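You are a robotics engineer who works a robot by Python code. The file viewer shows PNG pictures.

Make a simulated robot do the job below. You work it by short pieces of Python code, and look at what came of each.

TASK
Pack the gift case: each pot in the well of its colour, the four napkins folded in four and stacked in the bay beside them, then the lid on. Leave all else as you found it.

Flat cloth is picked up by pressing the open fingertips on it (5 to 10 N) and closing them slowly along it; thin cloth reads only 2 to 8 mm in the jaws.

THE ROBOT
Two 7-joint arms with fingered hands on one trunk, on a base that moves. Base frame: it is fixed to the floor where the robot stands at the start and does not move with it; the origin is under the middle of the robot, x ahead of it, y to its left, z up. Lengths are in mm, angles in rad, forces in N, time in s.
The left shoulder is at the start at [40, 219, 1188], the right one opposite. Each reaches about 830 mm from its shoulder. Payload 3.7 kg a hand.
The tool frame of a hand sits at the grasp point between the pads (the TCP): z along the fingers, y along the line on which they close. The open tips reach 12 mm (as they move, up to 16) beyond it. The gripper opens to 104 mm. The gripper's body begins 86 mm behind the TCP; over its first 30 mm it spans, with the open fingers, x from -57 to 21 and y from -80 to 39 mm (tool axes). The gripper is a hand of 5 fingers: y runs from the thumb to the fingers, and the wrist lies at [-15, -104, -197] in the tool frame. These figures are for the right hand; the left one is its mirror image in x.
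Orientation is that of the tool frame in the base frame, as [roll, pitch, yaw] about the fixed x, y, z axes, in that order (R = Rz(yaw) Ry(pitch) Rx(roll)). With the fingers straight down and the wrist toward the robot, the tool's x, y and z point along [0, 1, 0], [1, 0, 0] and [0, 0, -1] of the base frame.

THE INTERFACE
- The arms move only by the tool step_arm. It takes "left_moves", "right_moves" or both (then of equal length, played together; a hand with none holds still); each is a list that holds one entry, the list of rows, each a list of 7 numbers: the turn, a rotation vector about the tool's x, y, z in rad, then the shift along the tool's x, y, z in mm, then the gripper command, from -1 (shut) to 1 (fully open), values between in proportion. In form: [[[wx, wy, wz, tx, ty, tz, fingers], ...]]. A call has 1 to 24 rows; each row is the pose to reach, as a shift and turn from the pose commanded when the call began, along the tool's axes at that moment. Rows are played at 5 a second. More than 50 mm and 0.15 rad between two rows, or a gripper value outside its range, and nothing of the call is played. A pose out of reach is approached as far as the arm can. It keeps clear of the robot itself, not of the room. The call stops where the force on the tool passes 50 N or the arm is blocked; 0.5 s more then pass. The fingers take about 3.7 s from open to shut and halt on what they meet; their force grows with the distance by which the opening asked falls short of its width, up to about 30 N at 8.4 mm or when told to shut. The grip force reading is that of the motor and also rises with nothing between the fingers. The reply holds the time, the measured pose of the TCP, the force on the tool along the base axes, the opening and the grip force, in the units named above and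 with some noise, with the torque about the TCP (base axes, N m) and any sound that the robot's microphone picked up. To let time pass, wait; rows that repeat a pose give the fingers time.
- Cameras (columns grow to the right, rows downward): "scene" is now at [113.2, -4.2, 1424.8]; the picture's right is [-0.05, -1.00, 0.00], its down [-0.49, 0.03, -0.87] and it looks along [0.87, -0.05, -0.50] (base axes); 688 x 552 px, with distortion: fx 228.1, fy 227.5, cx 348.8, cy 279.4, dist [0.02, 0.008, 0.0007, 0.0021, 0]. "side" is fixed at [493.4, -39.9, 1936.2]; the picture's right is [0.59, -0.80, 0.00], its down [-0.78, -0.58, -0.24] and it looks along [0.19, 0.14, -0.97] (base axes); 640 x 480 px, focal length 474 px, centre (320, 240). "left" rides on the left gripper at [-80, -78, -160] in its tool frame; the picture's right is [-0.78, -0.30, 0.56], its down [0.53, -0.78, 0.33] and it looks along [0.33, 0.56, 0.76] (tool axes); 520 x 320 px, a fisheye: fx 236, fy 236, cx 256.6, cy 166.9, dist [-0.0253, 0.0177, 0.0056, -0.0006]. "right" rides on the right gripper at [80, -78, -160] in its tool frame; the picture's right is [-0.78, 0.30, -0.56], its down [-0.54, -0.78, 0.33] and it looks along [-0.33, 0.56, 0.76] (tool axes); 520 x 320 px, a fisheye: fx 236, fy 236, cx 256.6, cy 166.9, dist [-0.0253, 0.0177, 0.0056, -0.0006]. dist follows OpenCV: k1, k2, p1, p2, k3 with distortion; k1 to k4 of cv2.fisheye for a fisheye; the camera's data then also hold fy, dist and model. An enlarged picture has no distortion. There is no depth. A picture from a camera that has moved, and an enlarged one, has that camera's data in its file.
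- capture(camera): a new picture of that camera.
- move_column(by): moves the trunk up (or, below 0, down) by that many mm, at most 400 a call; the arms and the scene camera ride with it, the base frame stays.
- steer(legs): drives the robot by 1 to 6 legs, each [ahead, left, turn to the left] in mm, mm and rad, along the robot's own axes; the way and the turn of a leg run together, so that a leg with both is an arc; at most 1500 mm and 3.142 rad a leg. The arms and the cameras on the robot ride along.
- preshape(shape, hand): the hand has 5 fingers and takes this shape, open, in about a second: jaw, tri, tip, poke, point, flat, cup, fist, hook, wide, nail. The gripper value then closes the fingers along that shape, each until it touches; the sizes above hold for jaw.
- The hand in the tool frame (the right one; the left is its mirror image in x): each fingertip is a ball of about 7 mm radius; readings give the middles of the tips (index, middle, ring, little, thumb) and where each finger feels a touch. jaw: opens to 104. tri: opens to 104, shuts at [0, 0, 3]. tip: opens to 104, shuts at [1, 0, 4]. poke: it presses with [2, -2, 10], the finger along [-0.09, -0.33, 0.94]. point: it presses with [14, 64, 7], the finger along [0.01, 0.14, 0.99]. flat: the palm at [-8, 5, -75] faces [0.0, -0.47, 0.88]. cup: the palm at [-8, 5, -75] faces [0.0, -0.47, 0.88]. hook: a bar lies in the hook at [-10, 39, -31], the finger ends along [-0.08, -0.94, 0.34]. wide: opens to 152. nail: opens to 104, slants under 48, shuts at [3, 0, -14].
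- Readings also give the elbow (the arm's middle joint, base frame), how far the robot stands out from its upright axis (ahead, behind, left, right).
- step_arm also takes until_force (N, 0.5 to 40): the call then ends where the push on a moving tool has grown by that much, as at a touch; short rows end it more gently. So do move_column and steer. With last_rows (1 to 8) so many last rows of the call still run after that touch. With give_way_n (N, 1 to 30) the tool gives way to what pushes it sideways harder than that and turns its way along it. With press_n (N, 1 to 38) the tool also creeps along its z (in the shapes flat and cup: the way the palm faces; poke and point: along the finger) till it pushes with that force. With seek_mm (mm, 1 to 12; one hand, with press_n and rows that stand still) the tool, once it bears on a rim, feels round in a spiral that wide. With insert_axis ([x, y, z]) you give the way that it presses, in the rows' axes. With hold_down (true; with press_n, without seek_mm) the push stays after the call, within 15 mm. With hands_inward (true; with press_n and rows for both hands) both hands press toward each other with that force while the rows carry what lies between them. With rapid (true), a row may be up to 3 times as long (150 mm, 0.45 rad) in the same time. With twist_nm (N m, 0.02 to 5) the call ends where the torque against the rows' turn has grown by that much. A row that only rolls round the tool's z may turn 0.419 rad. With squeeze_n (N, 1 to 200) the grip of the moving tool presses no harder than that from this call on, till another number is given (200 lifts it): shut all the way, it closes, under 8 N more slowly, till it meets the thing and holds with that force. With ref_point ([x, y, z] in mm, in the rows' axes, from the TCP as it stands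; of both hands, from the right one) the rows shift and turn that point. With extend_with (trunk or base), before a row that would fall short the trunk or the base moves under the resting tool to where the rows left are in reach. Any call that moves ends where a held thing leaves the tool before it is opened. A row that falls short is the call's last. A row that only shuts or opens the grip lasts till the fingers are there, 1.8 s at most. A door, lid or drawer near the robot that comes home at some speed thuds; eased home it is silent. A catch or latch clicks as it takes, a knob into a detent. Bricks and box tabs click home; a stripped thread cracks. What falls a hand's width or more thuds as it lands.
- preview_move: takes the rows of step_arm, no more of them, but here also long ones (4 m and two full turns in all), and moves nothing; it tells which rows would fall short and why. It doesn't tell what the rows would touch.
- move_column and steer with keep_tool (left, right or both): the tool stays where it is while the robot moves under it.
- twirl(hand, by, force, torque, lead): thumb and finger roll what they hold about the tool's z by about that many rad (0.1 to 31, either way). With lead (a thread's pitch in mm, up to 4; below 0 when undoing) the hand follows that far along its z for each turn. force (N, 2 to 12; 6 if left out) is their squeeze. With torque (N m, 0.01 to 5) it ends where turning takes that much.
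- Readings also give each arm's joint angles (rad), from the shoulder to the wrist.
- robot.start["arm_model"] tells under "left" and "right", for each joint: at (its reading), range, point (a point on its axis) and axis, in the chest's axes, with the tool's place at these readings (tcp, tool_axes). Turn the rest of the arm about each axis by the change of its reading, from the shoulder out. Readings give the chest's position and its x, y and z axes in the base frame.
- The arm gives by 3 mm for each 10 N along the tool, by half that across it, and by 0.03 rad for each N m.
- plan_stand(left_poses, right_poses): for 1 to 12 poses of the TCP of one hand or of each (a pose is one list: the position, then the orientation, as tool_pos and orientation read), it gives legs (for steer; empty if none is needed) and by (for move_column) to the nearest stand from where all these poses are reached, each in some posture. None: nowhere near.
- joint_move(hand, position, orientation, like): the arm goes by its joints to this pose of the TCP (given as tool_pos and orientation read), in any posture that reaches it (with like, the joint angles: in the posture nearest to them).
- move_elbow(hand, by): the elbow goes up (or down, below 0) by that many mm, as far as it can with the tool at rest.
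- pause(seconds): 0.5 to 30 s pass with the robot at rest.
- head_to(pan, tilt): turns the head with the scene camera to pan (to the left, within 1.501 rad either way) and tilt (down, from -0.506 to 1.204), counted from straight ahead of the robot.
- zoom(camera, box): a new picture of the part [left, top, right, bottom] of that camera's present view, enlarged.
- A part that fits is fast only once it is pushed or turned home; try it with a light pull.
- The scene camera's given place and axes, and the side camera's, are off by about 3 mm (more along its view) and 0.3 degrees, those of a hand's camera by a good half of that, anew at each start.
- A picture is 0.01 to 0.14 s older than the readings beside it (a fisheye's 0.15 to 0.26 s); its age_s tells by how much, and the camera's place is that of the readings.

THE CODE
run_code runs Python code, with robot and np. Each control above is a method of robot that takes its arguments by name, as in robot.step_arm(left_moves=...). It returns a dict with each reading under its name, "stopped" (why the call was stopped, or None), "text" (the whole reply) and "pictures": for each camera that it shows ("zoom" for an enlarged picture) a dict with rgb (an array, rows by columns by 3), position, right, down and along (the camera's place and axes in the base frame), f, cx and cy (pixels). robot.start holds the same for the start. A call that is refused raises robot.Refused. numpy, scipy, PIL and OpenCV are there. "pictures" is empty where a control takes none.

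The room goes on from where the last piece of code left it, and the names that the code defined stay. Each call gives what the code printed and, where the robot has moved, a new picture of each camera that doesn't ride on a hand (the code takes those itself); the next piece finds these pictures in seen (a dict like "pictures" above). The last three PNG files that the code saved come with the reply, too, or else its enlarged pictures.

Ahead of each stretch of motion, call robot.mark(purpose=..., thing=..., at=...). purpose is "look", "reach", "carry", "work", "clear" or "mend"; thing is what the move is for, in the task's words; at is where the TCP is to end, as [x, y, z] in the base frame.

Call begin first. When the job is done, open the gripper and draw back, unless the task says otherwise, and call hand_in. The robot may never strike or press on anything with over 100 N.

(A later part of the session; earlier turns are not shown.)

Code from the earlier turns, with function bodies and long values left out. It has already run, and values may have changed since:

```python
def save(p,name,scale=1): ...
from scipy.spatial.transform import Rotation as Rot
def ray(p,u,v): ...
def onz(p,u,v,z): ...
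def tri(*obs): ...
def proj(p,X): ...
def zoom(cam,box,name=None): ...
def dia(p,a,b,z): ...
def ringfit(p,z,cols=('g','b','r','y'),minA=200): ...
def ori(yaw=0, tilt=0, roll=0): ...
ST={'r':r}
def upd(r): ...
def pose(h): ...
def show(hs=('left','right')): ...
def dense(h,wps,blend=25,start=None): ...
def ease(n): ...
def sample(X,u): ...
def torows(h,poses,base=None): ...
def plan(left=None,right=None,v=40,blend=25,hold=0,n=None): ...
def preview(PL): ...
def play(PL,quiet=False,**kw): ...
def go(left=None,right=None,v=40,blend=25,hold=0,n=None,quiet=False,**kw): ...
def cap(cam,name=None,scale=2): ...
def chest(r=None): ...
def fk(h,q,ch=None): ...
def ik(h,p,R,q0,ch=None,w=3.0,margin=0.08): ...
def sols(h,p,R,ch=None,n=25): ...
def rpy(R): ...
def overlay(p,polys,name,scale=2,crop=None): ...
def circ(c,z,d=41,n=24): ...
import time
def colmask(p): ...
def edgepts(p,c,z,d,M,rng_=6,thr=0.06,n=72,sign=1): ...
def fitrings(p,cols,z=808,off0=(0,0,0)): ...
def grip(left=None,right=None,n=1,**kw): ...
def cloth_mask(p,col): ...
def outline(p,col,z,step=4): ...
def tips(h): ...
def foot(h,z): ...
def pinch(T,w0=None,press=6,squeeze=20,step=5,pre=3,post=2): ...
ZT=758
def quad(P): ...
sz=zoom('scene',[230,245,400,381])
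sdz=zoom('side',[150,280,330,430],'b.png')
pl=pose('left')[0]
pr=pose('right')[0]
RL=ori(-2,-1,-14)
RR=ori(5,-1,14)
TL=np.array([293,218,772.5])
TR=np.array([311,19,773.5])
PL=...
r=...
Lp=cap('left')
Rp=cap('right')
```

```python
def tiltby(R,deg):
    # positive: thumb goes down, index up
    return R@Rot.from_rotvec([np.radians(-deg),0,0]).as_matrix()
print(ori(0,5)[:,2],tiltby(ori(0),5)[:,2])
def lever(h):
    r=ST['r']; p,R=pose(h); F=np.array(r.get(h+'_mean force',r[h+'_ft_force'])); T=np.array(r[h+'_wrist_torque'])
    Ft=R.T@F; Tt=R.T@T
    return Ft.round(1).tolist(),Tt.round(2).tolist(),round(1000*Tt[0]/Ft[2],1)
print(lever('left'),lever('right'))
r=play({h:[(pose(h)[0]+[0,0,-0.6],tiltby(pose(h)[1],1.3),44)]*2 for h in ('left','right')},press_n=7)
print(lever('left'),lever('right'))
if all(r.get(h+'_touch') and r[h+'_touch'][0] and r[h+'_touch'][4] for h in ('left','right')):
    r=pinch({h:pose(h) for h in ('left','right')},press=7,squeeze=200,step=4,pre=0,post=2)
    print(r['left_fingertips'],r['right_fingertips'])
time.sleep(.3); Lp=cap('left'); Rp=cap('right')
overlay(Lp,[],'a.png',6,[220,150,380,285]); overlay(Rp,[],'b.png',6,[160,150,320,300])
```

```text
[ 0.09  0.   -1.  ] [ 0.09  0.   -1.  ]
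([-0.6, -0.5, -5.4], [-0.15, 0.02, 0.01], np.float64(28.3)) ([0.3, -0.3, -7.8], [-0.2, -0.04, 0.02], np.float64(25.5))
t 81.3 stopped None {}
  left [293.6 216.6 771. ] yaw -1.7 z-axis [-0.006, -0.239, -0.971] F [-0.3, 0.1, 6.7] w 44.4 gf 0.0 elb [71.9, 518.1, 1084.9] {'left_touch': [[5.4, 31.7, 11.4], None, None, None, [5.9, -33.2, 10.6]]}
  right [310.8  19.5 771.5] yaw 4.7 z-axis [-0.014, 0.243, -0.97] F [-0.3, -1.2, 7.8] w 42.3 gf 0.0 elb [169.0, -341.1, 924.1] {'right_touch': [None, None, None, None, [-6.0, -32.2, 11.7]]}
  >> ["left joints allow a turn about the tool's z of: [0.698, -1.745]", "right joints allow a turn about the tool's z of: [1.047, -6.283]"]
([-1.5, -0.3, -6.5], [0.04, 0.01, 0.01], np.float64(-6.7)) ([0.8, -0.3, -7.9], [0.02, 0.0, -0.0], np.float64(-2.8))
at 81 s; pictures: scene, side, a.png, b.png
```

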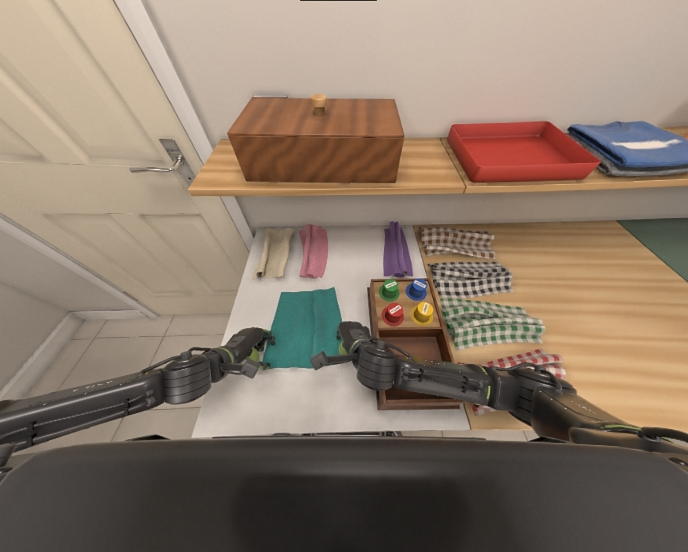

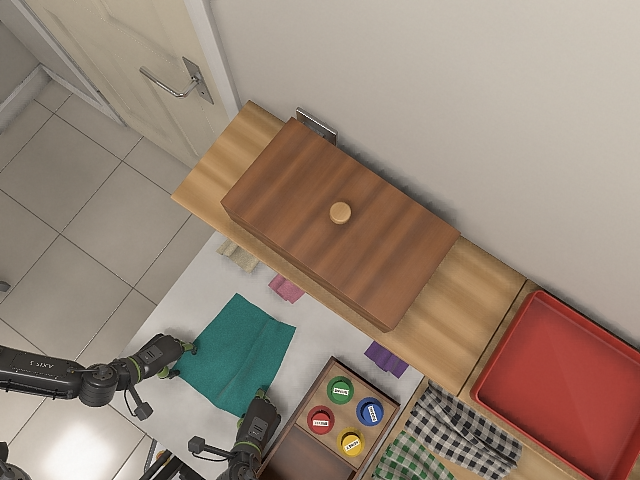

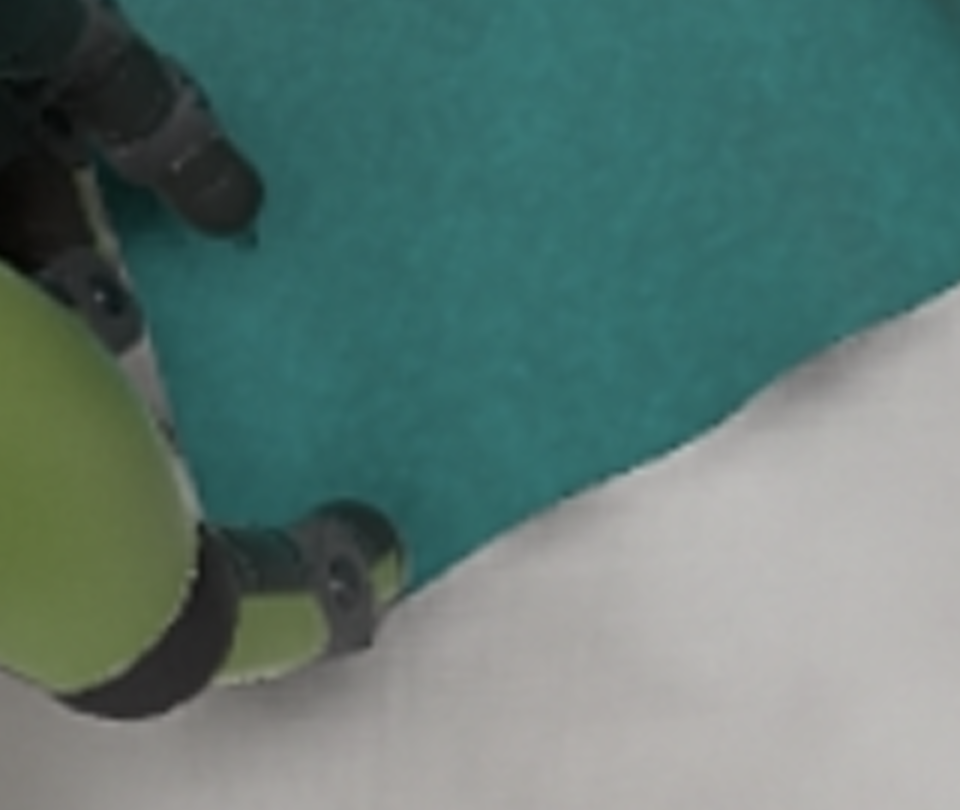

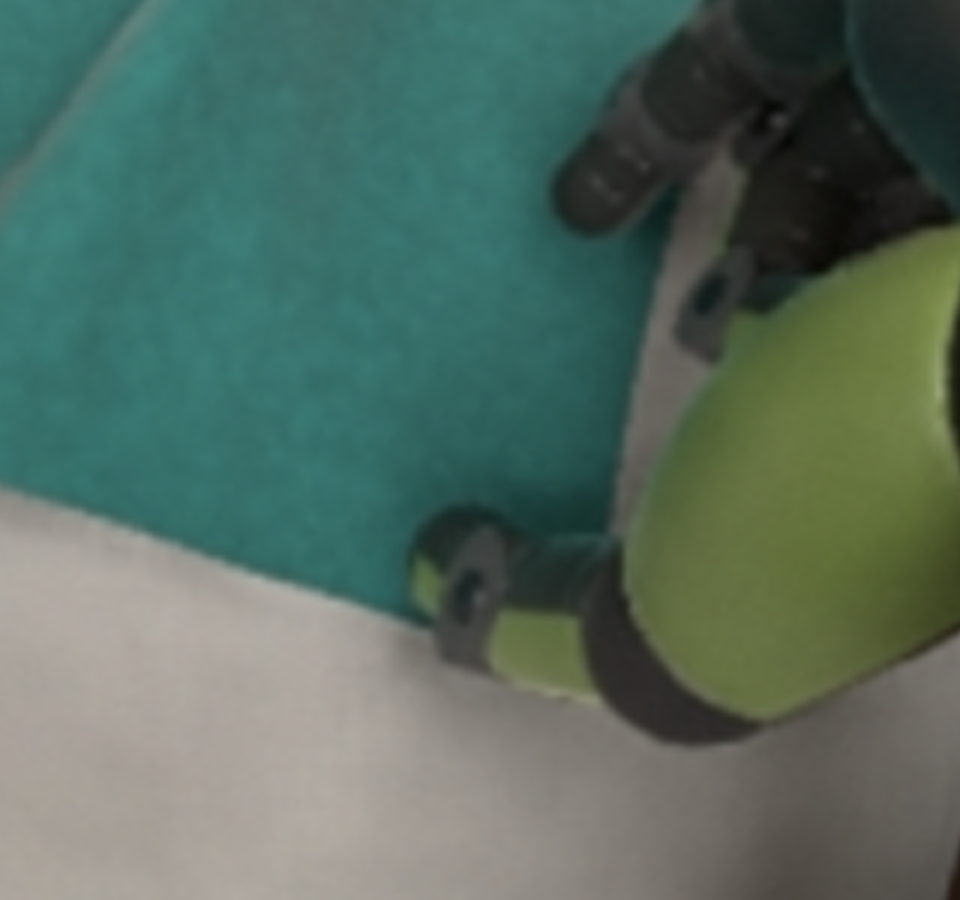

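```python
r=pinch({h:pose(h) for h in ('left','right')},press=7,squeeze=200,step=4,pre=0,post=2)
print(r['left_fingertips'],r['right_fingertips']); print(lever('left'),lever('right'))
time.sleep(.3); Lp=cap('left'); Rp=cap('right')
overlay(Lp,[],'a.png',6,[220,150,380,285]); overlay(Rp,[],'b.png',6,[160,150,320,300])
```

```text
t 87.8 stopped None {}
  left [293.4 216.2 769.1] yaw -1.6 z-axis [-0.005, -0.24, -0.971] F [-0.2, -0.4, 7.5] w 6.7 gf 29.7 elb [71.9, 516.9, 1083.3] {'left_touch': [[4.2, 8.8, 9.8], None, None, None, None]}
  right [310.1  20.4 769.4] yaw 4.7 z-axis [-0.015, 0.245, -0.969] F [-1.7, 0.9, 7.9] w 7.5 gf 30.2 elb [166.9, -339.9, 923.0] {'right_touch': [None, None, None, None, [-6.3, -7.4, 8.8]]}
  >> ["left joints allow a turn about the tool's z of: [0.698, -1.745]", "right joints allow a turn about the tool's z of: [1.047, -6.283]"]
[[-1.7, 6.5, 2.7], [9.0, -2.2, -58.7], [25.2, -5.2, -64.9], [36.8, -6.4, -69.9], [-1.1, -6.2, 1.2]] [[2.1, 6.8, 2.3], [-7.6, -1.5, -59.0], [-25.6, -3.8, -66.3], [-37.9, -6.0, -71.0], [0.5, -6.0, 1.3]]
([-1.6, -0.0, -7.1], [-0.02, 0.03, -0.01], np.float64(3.3)) ([1.7, -0.3, -6.9], [-0.08, 0.02, 0.01], np.float64(11.2))
at 88 s; pictures: scene, side, a.png, b.png
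```

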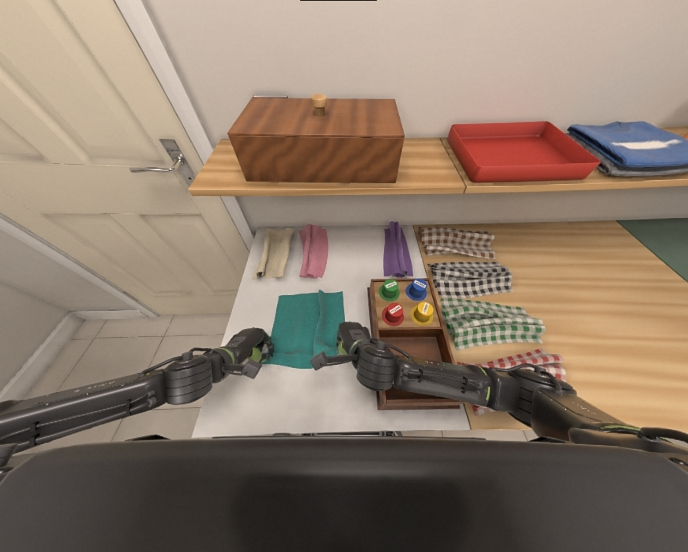

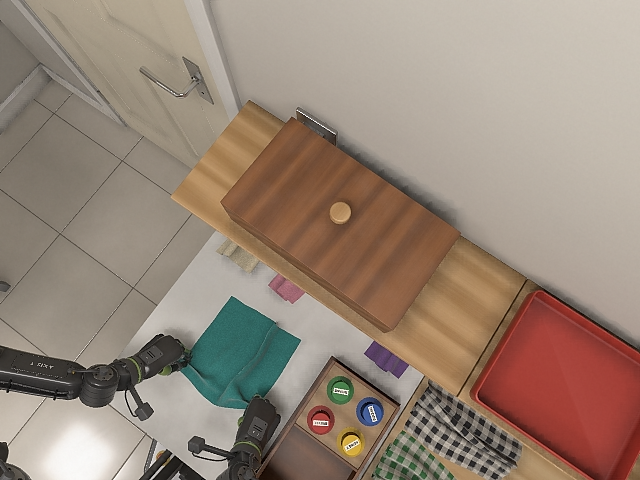

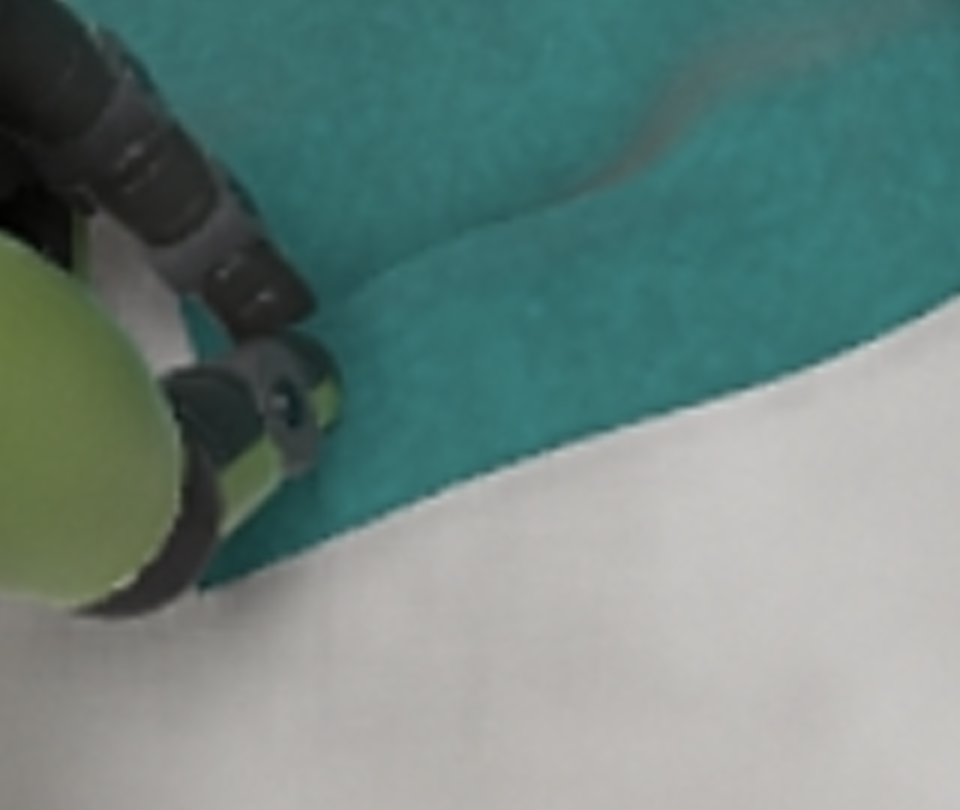

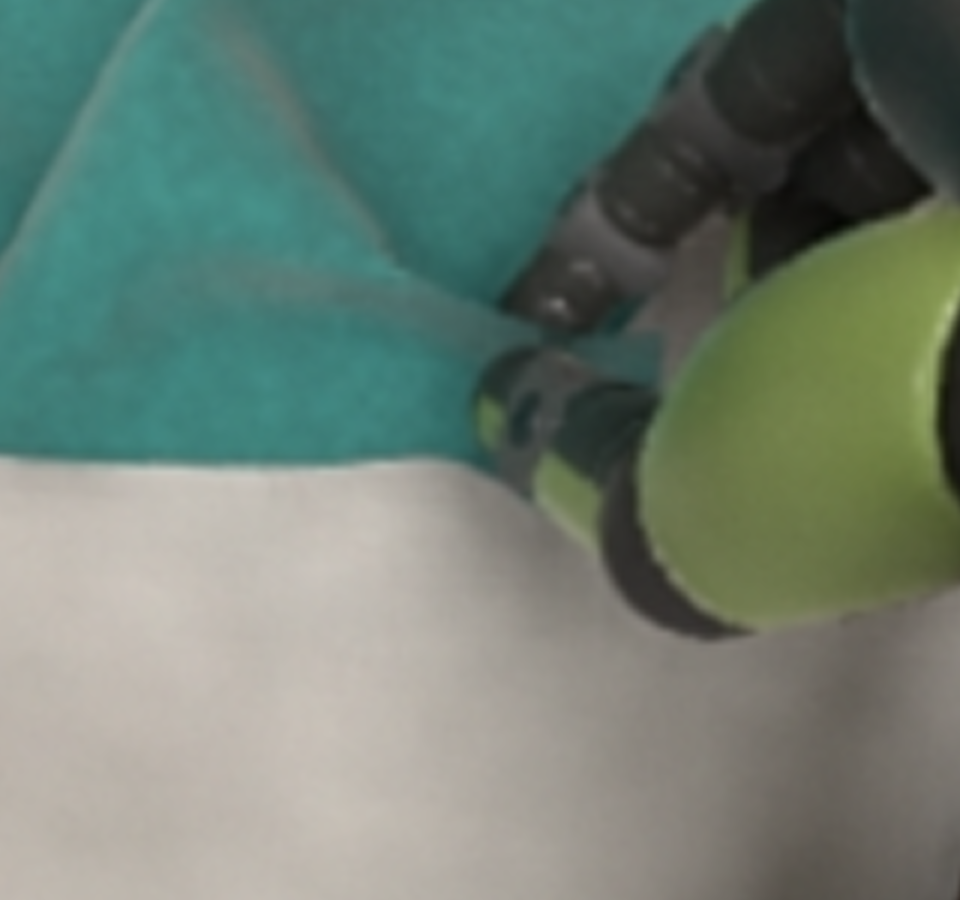

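```python
robot.mark(purpose='work',thing='teal napkin (shake out the pleat)',at=[450,232,995])
PL=plan(left=[([295,217,790],ori(-2,0,-14)),([350,222,890],),([450,232,995],)],right=[([308,20,790],ori(4,0,14)),([352,22,890],),([450,30,995],)],v=30,blend=30)
t=preview(PL); print(t,len(PL['left']))
if 'every row' in t:
    play(PL)
    time.sleep(.5); Lp=cap('left','a.png'); Rp=cap('right','b.png'); zoom('scene',[220,200,400,344],'c.png')
```

```text
every row is in reach
left fingertips at the last pose, as now bent (base frame): [[459.0, 229.0, 989.0], [451.0, 255.0, 1046.0], [448.0, 272.0, 1048.0], [448.0, 285.0, 1050.0], [446.0, 231.0, 990.0]]
right fingertips at the last pose, as now bent (base frame): [[458.0, 32.0, 989.0], [451.0, 7.0, 1046.0], [451.0, -12.0, 1049.0], [449.0, -24.0, 1051.0], [446.0, 29.0, 990.0]] 12
t 91.3 stopped None {}
  left [451.5 232.2 990.6] yaw -1.8 z-axis [-0.011, -0.24, -0.971] F [0.0, -0.2, 0.2] w 4.1 gf 13.6 elb [154.0, 507.8, 1118.9] {}
  right [451.9  29.4 990.5] yaw 4.0 z-axis [-0.022, 0.24, -0.971] F [-0.5, -0.4, -0.5] w 4.9 gf 13.8 elb [299.0, -277.0, 1013.2] {}
  >> ["left joints allow a turn about the tool's z of: [3.665, -2.094]", "right joints allow a turn about the tool's z of: [1.745, -4.014]"]
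at 92 s; pictures: scene, side, a.png, b.png, c.png
```

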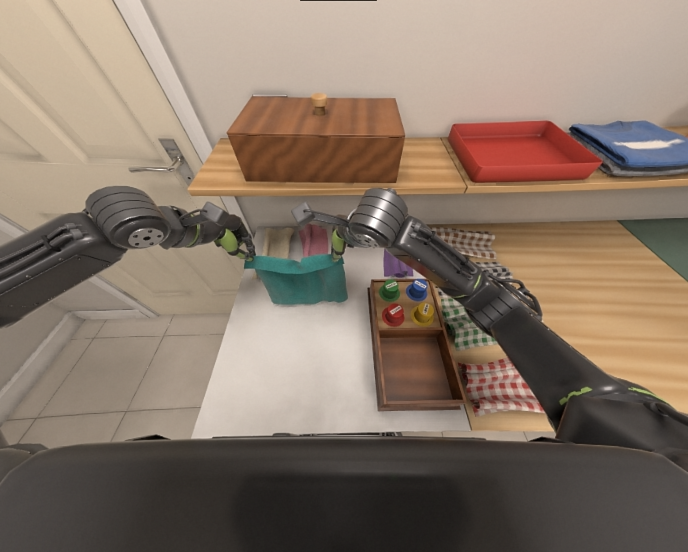

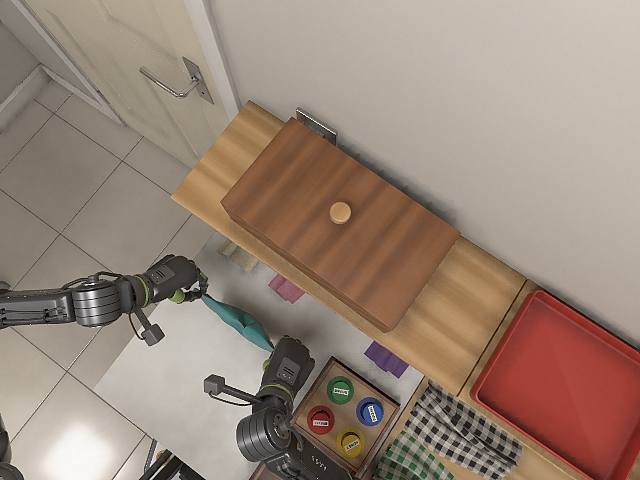

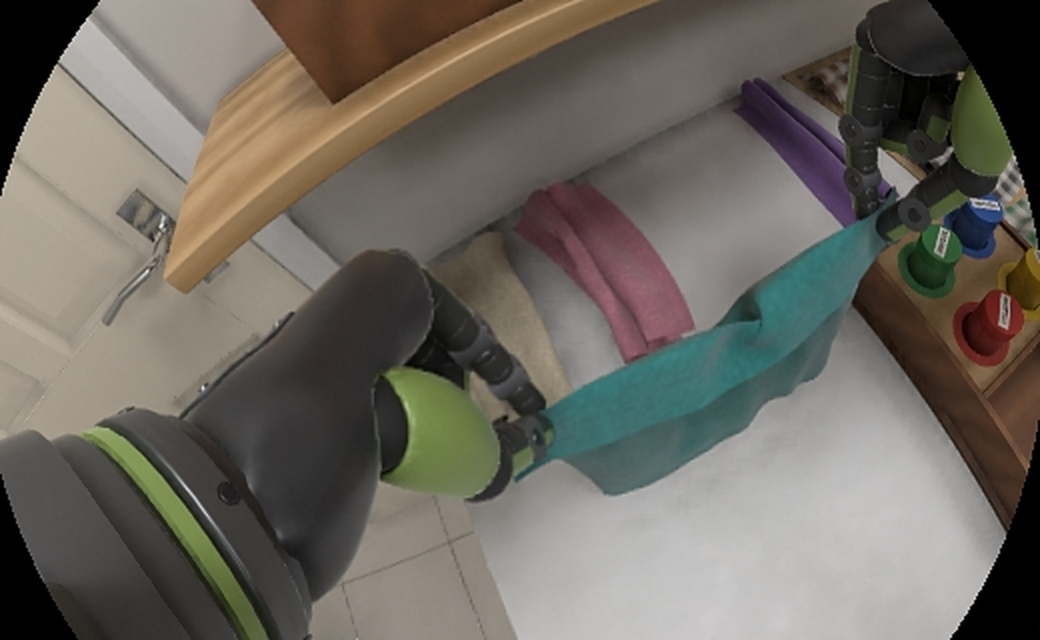

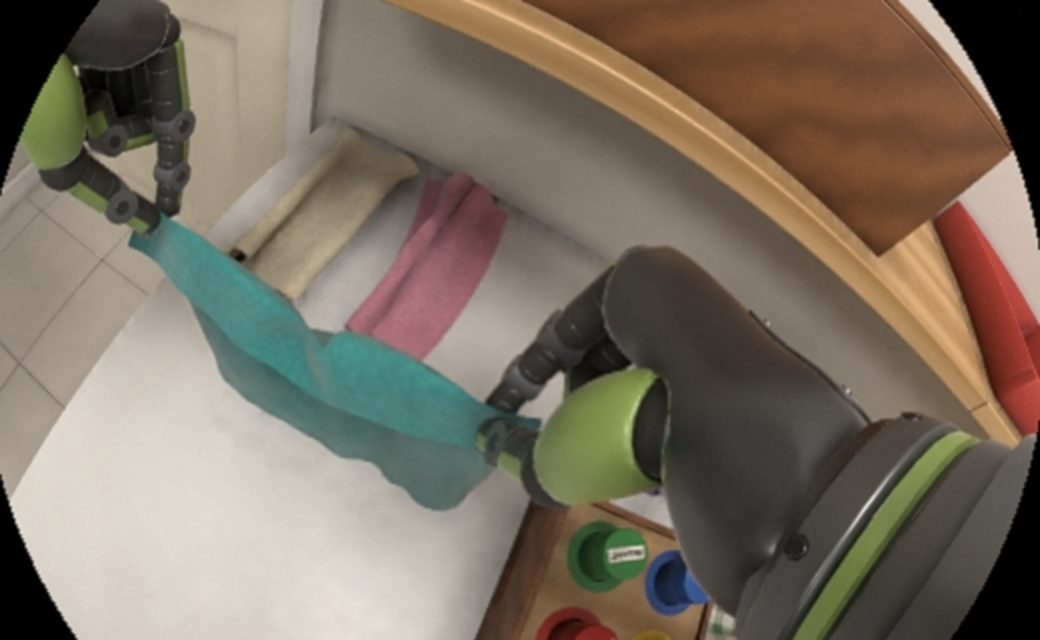

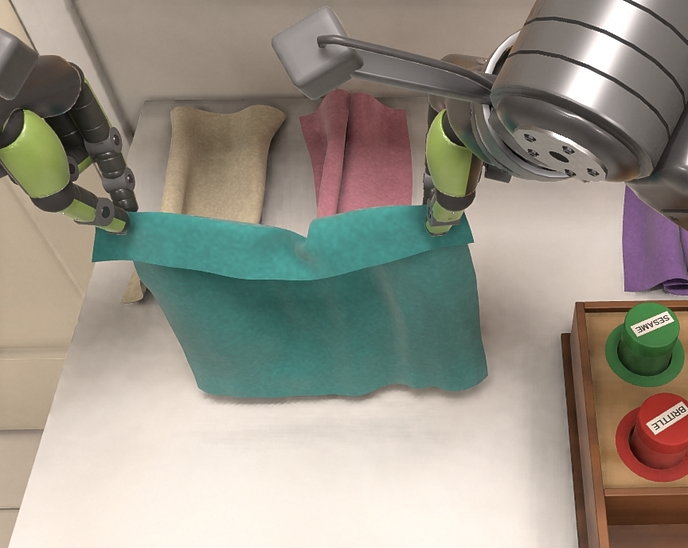

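```python
sz=zoom('scene',[220,200,400,344]); Lp=cap('left'); Rp=cap('right')
print('bl',tri((sz,198,388),(Lp,304,246.5),(Rp,111,187.5)))
print('br',tri((sz,487,377),(Lp,414,183)))
print('tail l',tri((sz,92,262),(Lp,258,240.5),(Rp,64.5,122)))
print('ridge l',tri((sz,94,226),(Rp,67.5,114)))
sdz=zoom('side',[170,270,310,375],'b.png')
```

```text
bl (array([453.64, 236.25, 764.11]), array([7.06, 1.98, 5.43]))
br (array([457.46,   6.92, 771.15]), array([3.56, 3.56]))
tail l (array([443.59, 258.16, 945.43]), array([2.57, 1.74, 1.15]))
ridge l (array([449.43, 248.72, 968.36]), array([5.3, 5.3]))
at 94 s; pictures: b.png
```

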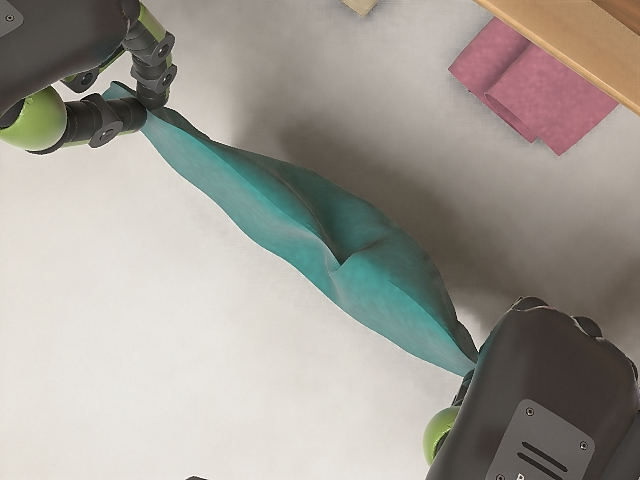

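```python
robot.mark(purpose='work',thing='teal napkin (first fold)',at=[405,236,805])
YL,YR=237,26.5
def both(xz,yl,yr,RL=None,RR=None):
    return dict(left=[([x,yl,z],RL) for x,z in xz],right=[([x,yr,z],RR) for x,z in xz])
PL=plan(**both([(400,1008),(335,1005),(338,985),(420,912),(500,842)],YL,YR),v=24,blend=20)
t=preview(PL); print(t,len(PL['left']))
if 'every row' in t:
    play(PL); a=zoom('scene',[220,230,400,374],'a.png')
    go(**both([(450,836),(412,812)],YL,YR),v=20)
    time.sleep(.3); Lp=cap('left','b.png'); Rp=cap('right','c.png')
```

```text
left hand would fall short: row 6, 7 (row 6: joint 4 at its end (1 is at the shoulder); short by 15.0 mm and 0.0 rad; another posture of the arm reaches the last pose; with extend_with the robot looks for a place from which the rows are in reach)
left fingertips at the last pose, as now bent (base frame): [[507.0, 235.0, 840.0], [498.0, 260.0, 898.0], [497.0, 277.0, 899.0], [497.0, 290.0, 902.0], [495.0, 236.0, 840.0]]
right fingertips at the last pose, as now bent (base frame): [[507.0, 29.0, 840.0], [500.0, 4.0, 898.0], [499.0, -14.0, 900.0], [498.0, -27.0, 902.0], [494.0, 26.0, 840.0]] 17
at 94 s; pictures: scene, side
```

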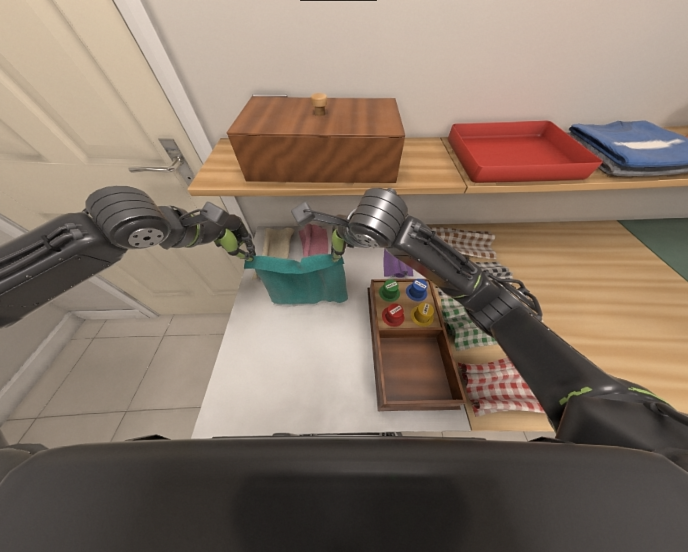

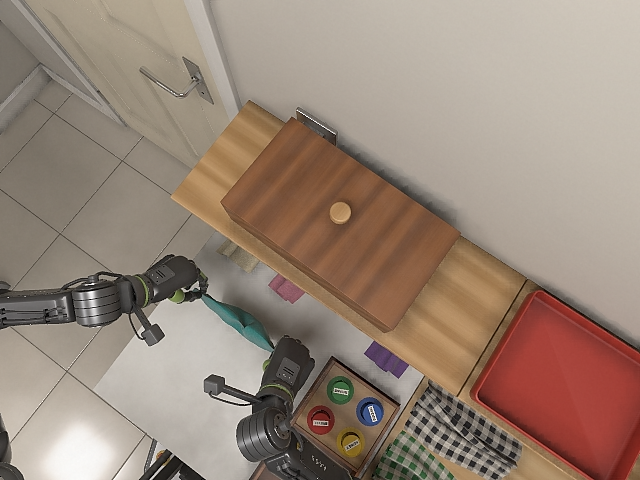

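```python
PL=plan(**both([(410,1005),(358,1003),(361,983),(440,912),(514,845)],YL,YR),v=24,blend=20)
t=preview(PL); print(t,len(PL['left']))
if 'every row' in t:
    play(PL); a=zoom('scene',[220,230,400,374],'a.png')
    go(**both([(470,838),(434,815)],YL,YR),v=20)
    time.sleep(.3); Lp=cap('left','b.png'); Rp=cap('right','c.png')
```

```text
every row is in reach
left fingertips at the last pose, as now bent (base frame): [[521.0, 235.0, 843.0], [512.0, 260.0, 900.0], [511.0, 277.0, 902.0], [511.0, 290.0, 905.0], [509.0, 236.0, 843.0]]
right fingertips at the last pose, as now bent (base frame): [[521.0, 29.0, 843.0], [514.0, 4.0, 901.0], [513.0, -14.0, 903.0], [512.0, -27.0, 905.0], [508.0, 26.0, 843.0]] 16
t 97.6 stopped None {}
  left [514.1 236.4 844.2] yaw -2.0 z-axis [-0.014, -0.24, -0.971] F [-0.3, -0.1, 0.1] w 2.6 gf 13.5 elb [177.0, 476.1, 1060.9] {}
  right [514.   25.9 844.8] yaw 4.0 z-axis [-0.024, 0.236, -0.972] F [-0.2, -0.4, -0.7] w 2.3 gf 13.7 elb [287.0, -307.1, 1008.1] {}
  >> ["left joints allow a turn about the tool's z of: [3.142, -2.618]", "right joints allow a turn about the tool's z of: [2.094, -2.443]"]
t 99.3 stopped None {}
  left [433.3 237.3 816. ] yaw -2.0 z-axis [-0.014, -0.238, -0.971] F [0.0, 0.0, 0.2] w 2.6 gf 13.5 elb [126.1, 502.0, 1070.0] {}
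  right [434.4  26.7 814.6] yaw 4.0 z-axis [-0.022, 0.236, -0.972] F [0.1, -0.2, -0.1] w 2.3 gf 12.9 elb [256.8, -325.0, 980.9] {}
  >> ["left joints allow a turn about the tool's z of: [0.349, -2.269]", "right joints allow a turn about the tool's z of: [1.92, -1.047]"]
at 99 s; pictures: scene, side, a.png, b.png, c.png
```

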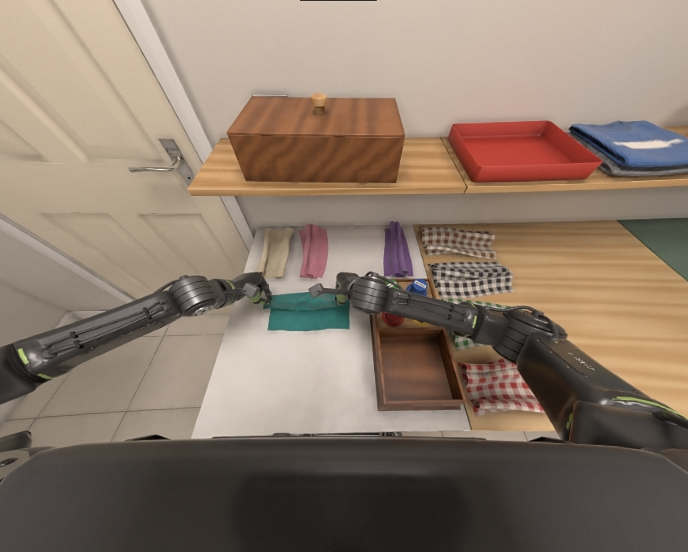

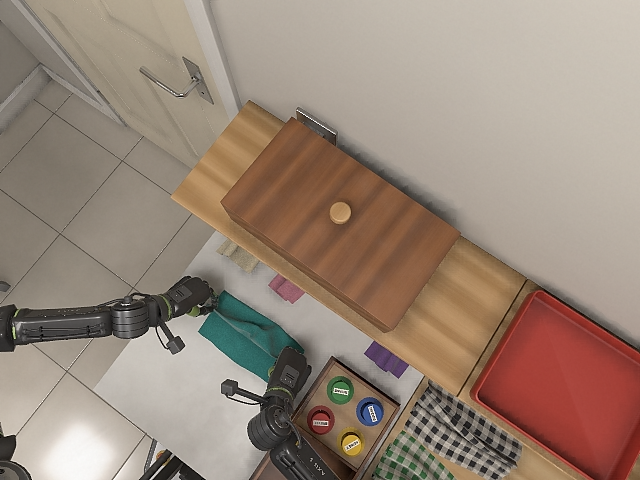

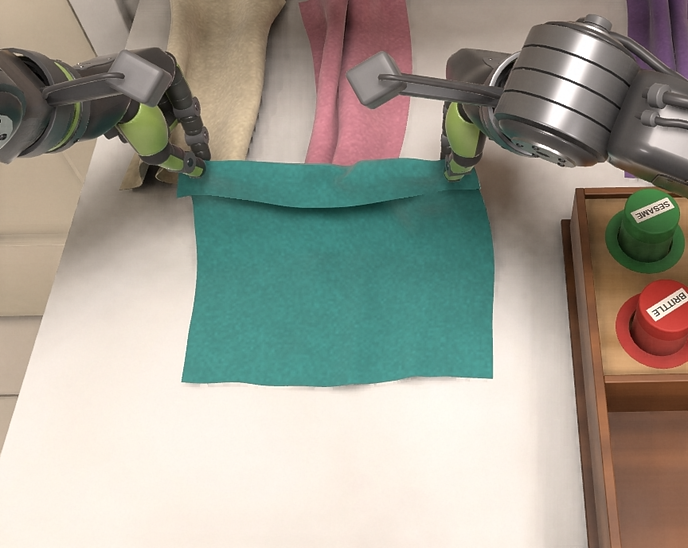

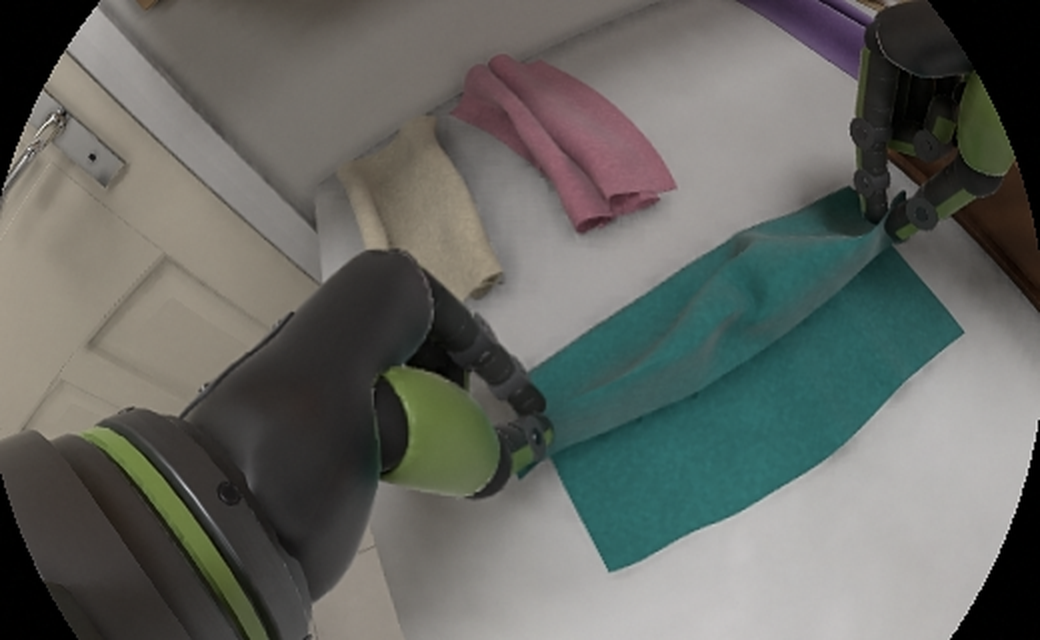

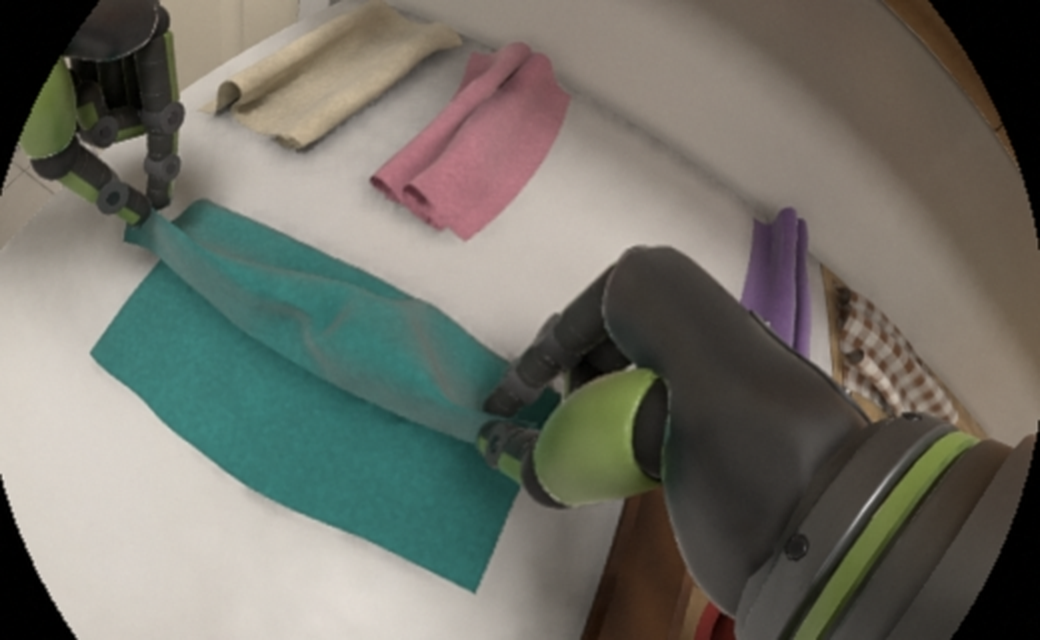

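```python
print('L cam',onz(Lp,304.5,285.5,759),onz(Lp,482,166,759))
print('R cam',onz(Rp,45,176.5,759),onz(Rp,237.5,295.5,759))
print('scene',onz(a,182,382,754),onz(a,493,378,754))
sz=zoom('scene',[240,265,390,385],'a.png')
overlay(Lp,[],'b.png',6,[230,170,330,260]); overlay(Rp,[],'c.png',6,[210,170,310,270])
print('tail l',tri((Lp,259,239),(Rp,62,119.5)),pose('left')[0])
```

```text
L cam [365.78 238.21 759.  ] [371.37   2.92 759.  ]
R cam [366.07 231.3  759.  ] [369.49  -6.62 759.  ]
scene [364.23 240.57 754.  ] [368.03  -0.19 754.  ]
tail l (array([427.56, 260.96, 768.06]), array([0.49, 0.49])) [433.3 237.3 816. ]
at 99 s; pictures: a.png, b.png, c.png
```

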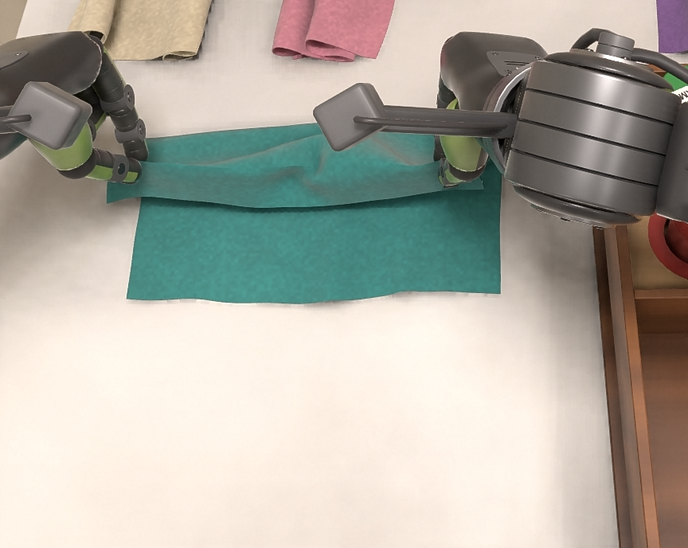

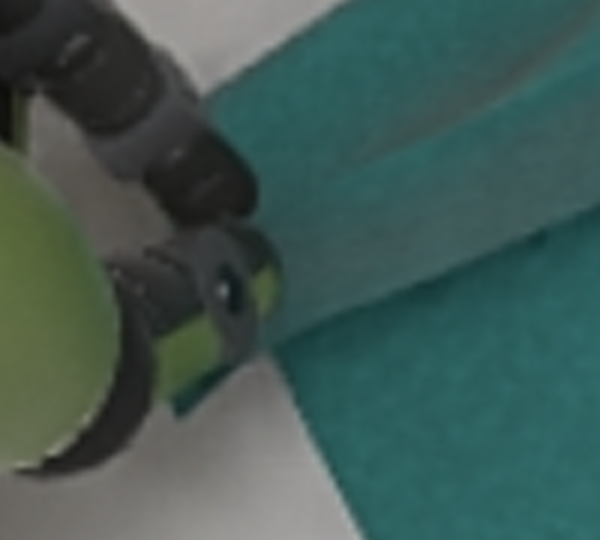

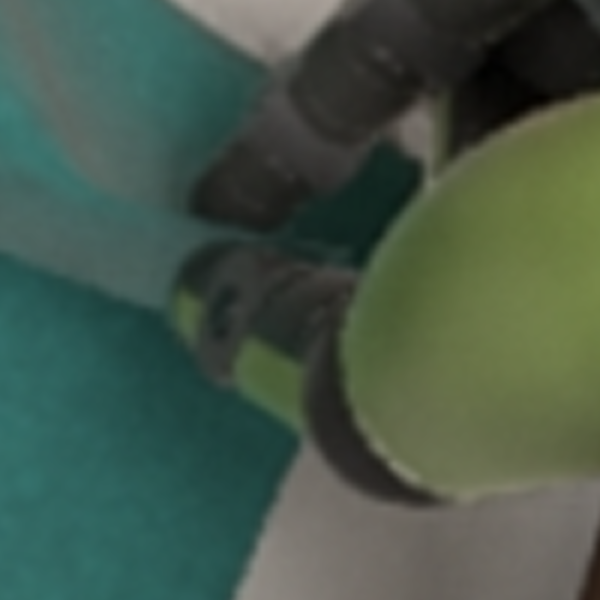

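```python
robot.mark(purpose='work',thing='teal napkin (first fold)',at=[402,222,794])
PL=plan(left=[([414,226,812],ori(-2,-20,-14)),([402,222,795],ori(-2,-26,-14))],right=[([414,14.5,808],ori(4,-20,14)),([402,10.5,789],ori(4,-26,14))],v=24,blend=15)
t=preview(PL); print(t,len(PL['left']))
if 'every row' in t:
    play(PL)
    time.sleep(.3); Lp=cap('left','b.png'); Rp=cap('right','c.png'); sz=zoom('scene',[240,265,390,385],'a.png')
```

```text
every row is in reach
left fingertips at the last pose, as now bent (base frame): [[407.0, 220.0, 789.0], [426.0, 244.0, 845.0], [425.0, 261.0, 848.0], [426.0, 274.0, 851.0], [397.0, 222.0, 795.0]]
right fingertips at the last pose, as now bent (base frame): [[406.0, 14.0, 785.0], [425.0, -10.0, 840.0], [426.0, -28.0, 843.0], [426.0, -41.0, 846.0], [394.0, 10.0, 791.0]] 8
t 101.4 stopped None {}
  left [401.8 221.8 795.6] yaw -2.0 z-axis [-0.433, -0.232, -0.871] F [0.3, 0.1, 0.1] w 2.3 gf 13.7 elb [171.9, 475.9, 1054.1] {}
  right [401.8  11.  789.4] yaw 3.9 z-axis [-0.441, 0.212, -0.872] F [-0.1, 0.3, -0.2] w 2.3 gf 12.8 elb [264.8, -317.0, 986.1] {}
  >> ["left joints allow a turn about the tool's z of: [2.443, -2.793]", "right joints allow a turn about the tool's z of: [2.094, -2.443]"]
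at 101 s; pictures: scene, side, b.png, c.png, a.png
```

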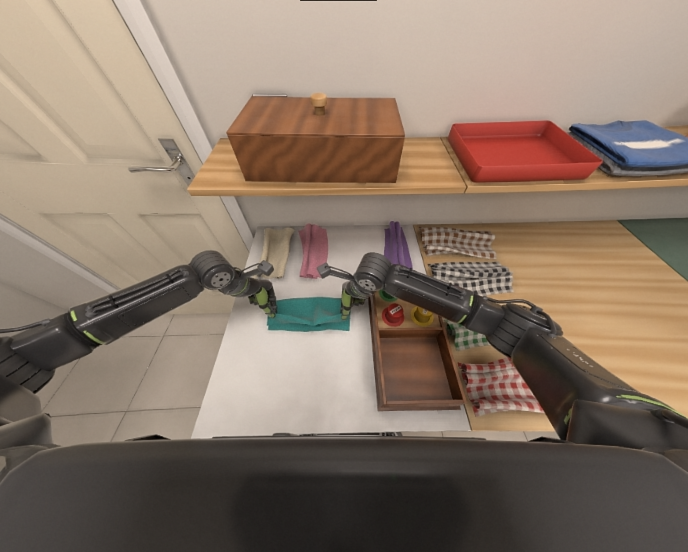

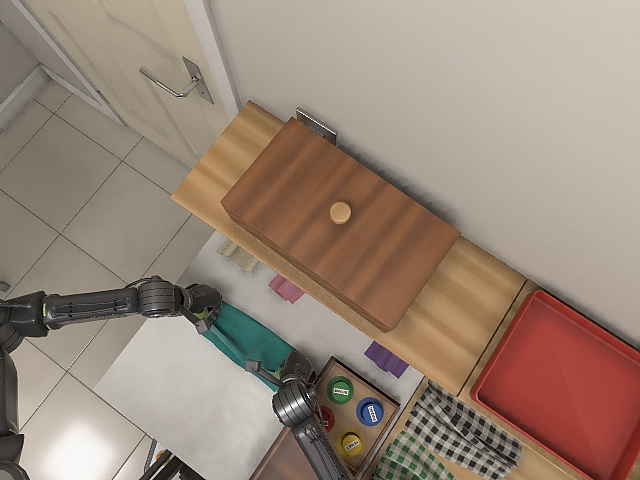

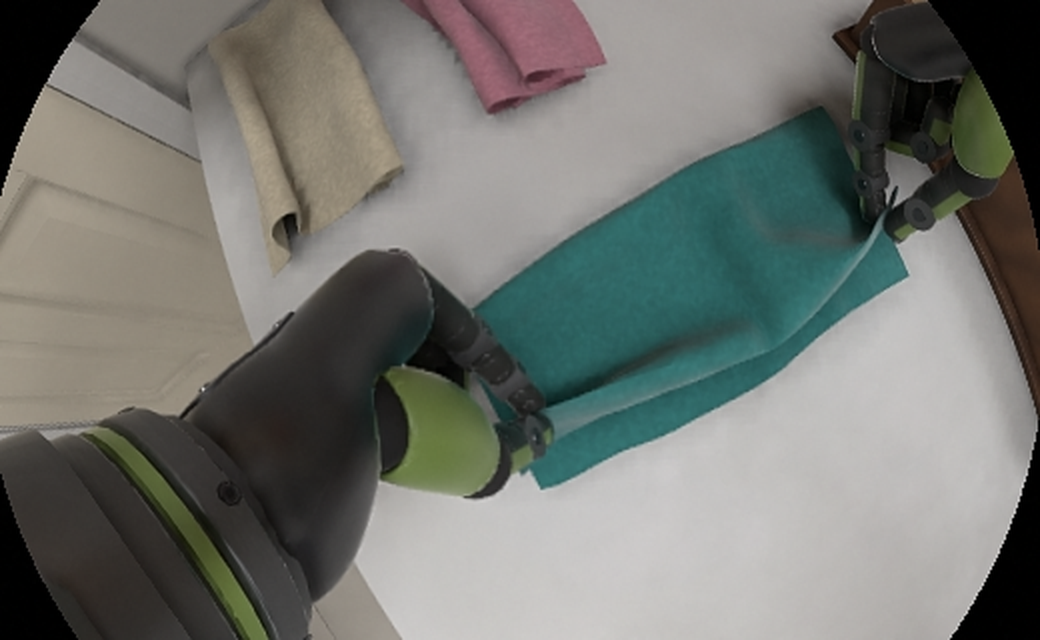

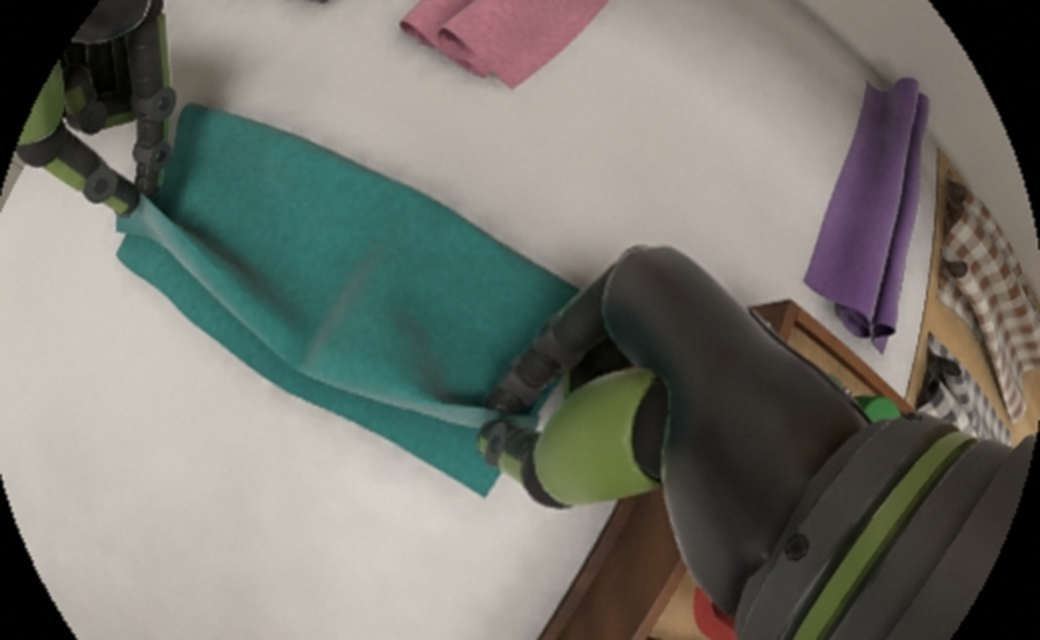

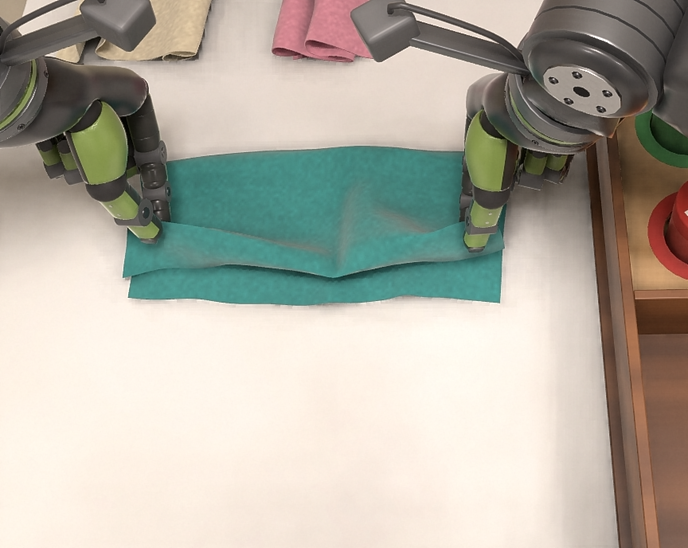

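```python
s1=zoom('scene',[258,295,318,343],'a.png'); s2=zoom('scene',[305,295,365,343],'b.png'); sd1=zoom('side',[190,290,320,388],'c.png')
print([onz(sz,u,v,z).round(0) for u,v,z in [(128,298,754),(500,302,754),(170,161,760),(350,146,760),(462,150,760),(123,277,760),(335,278,760)]])
```

```text
[array([364., 240., 754.]), array([362.,   0., 754.]), array([463., 229., 760.]), array([475., 105., 760.]), array([472.,  27., 760.]), array([376., 244., 760.]), array([376., 107., 760.])]
at 101 s; pictures: a.png, b.png, c.png
```

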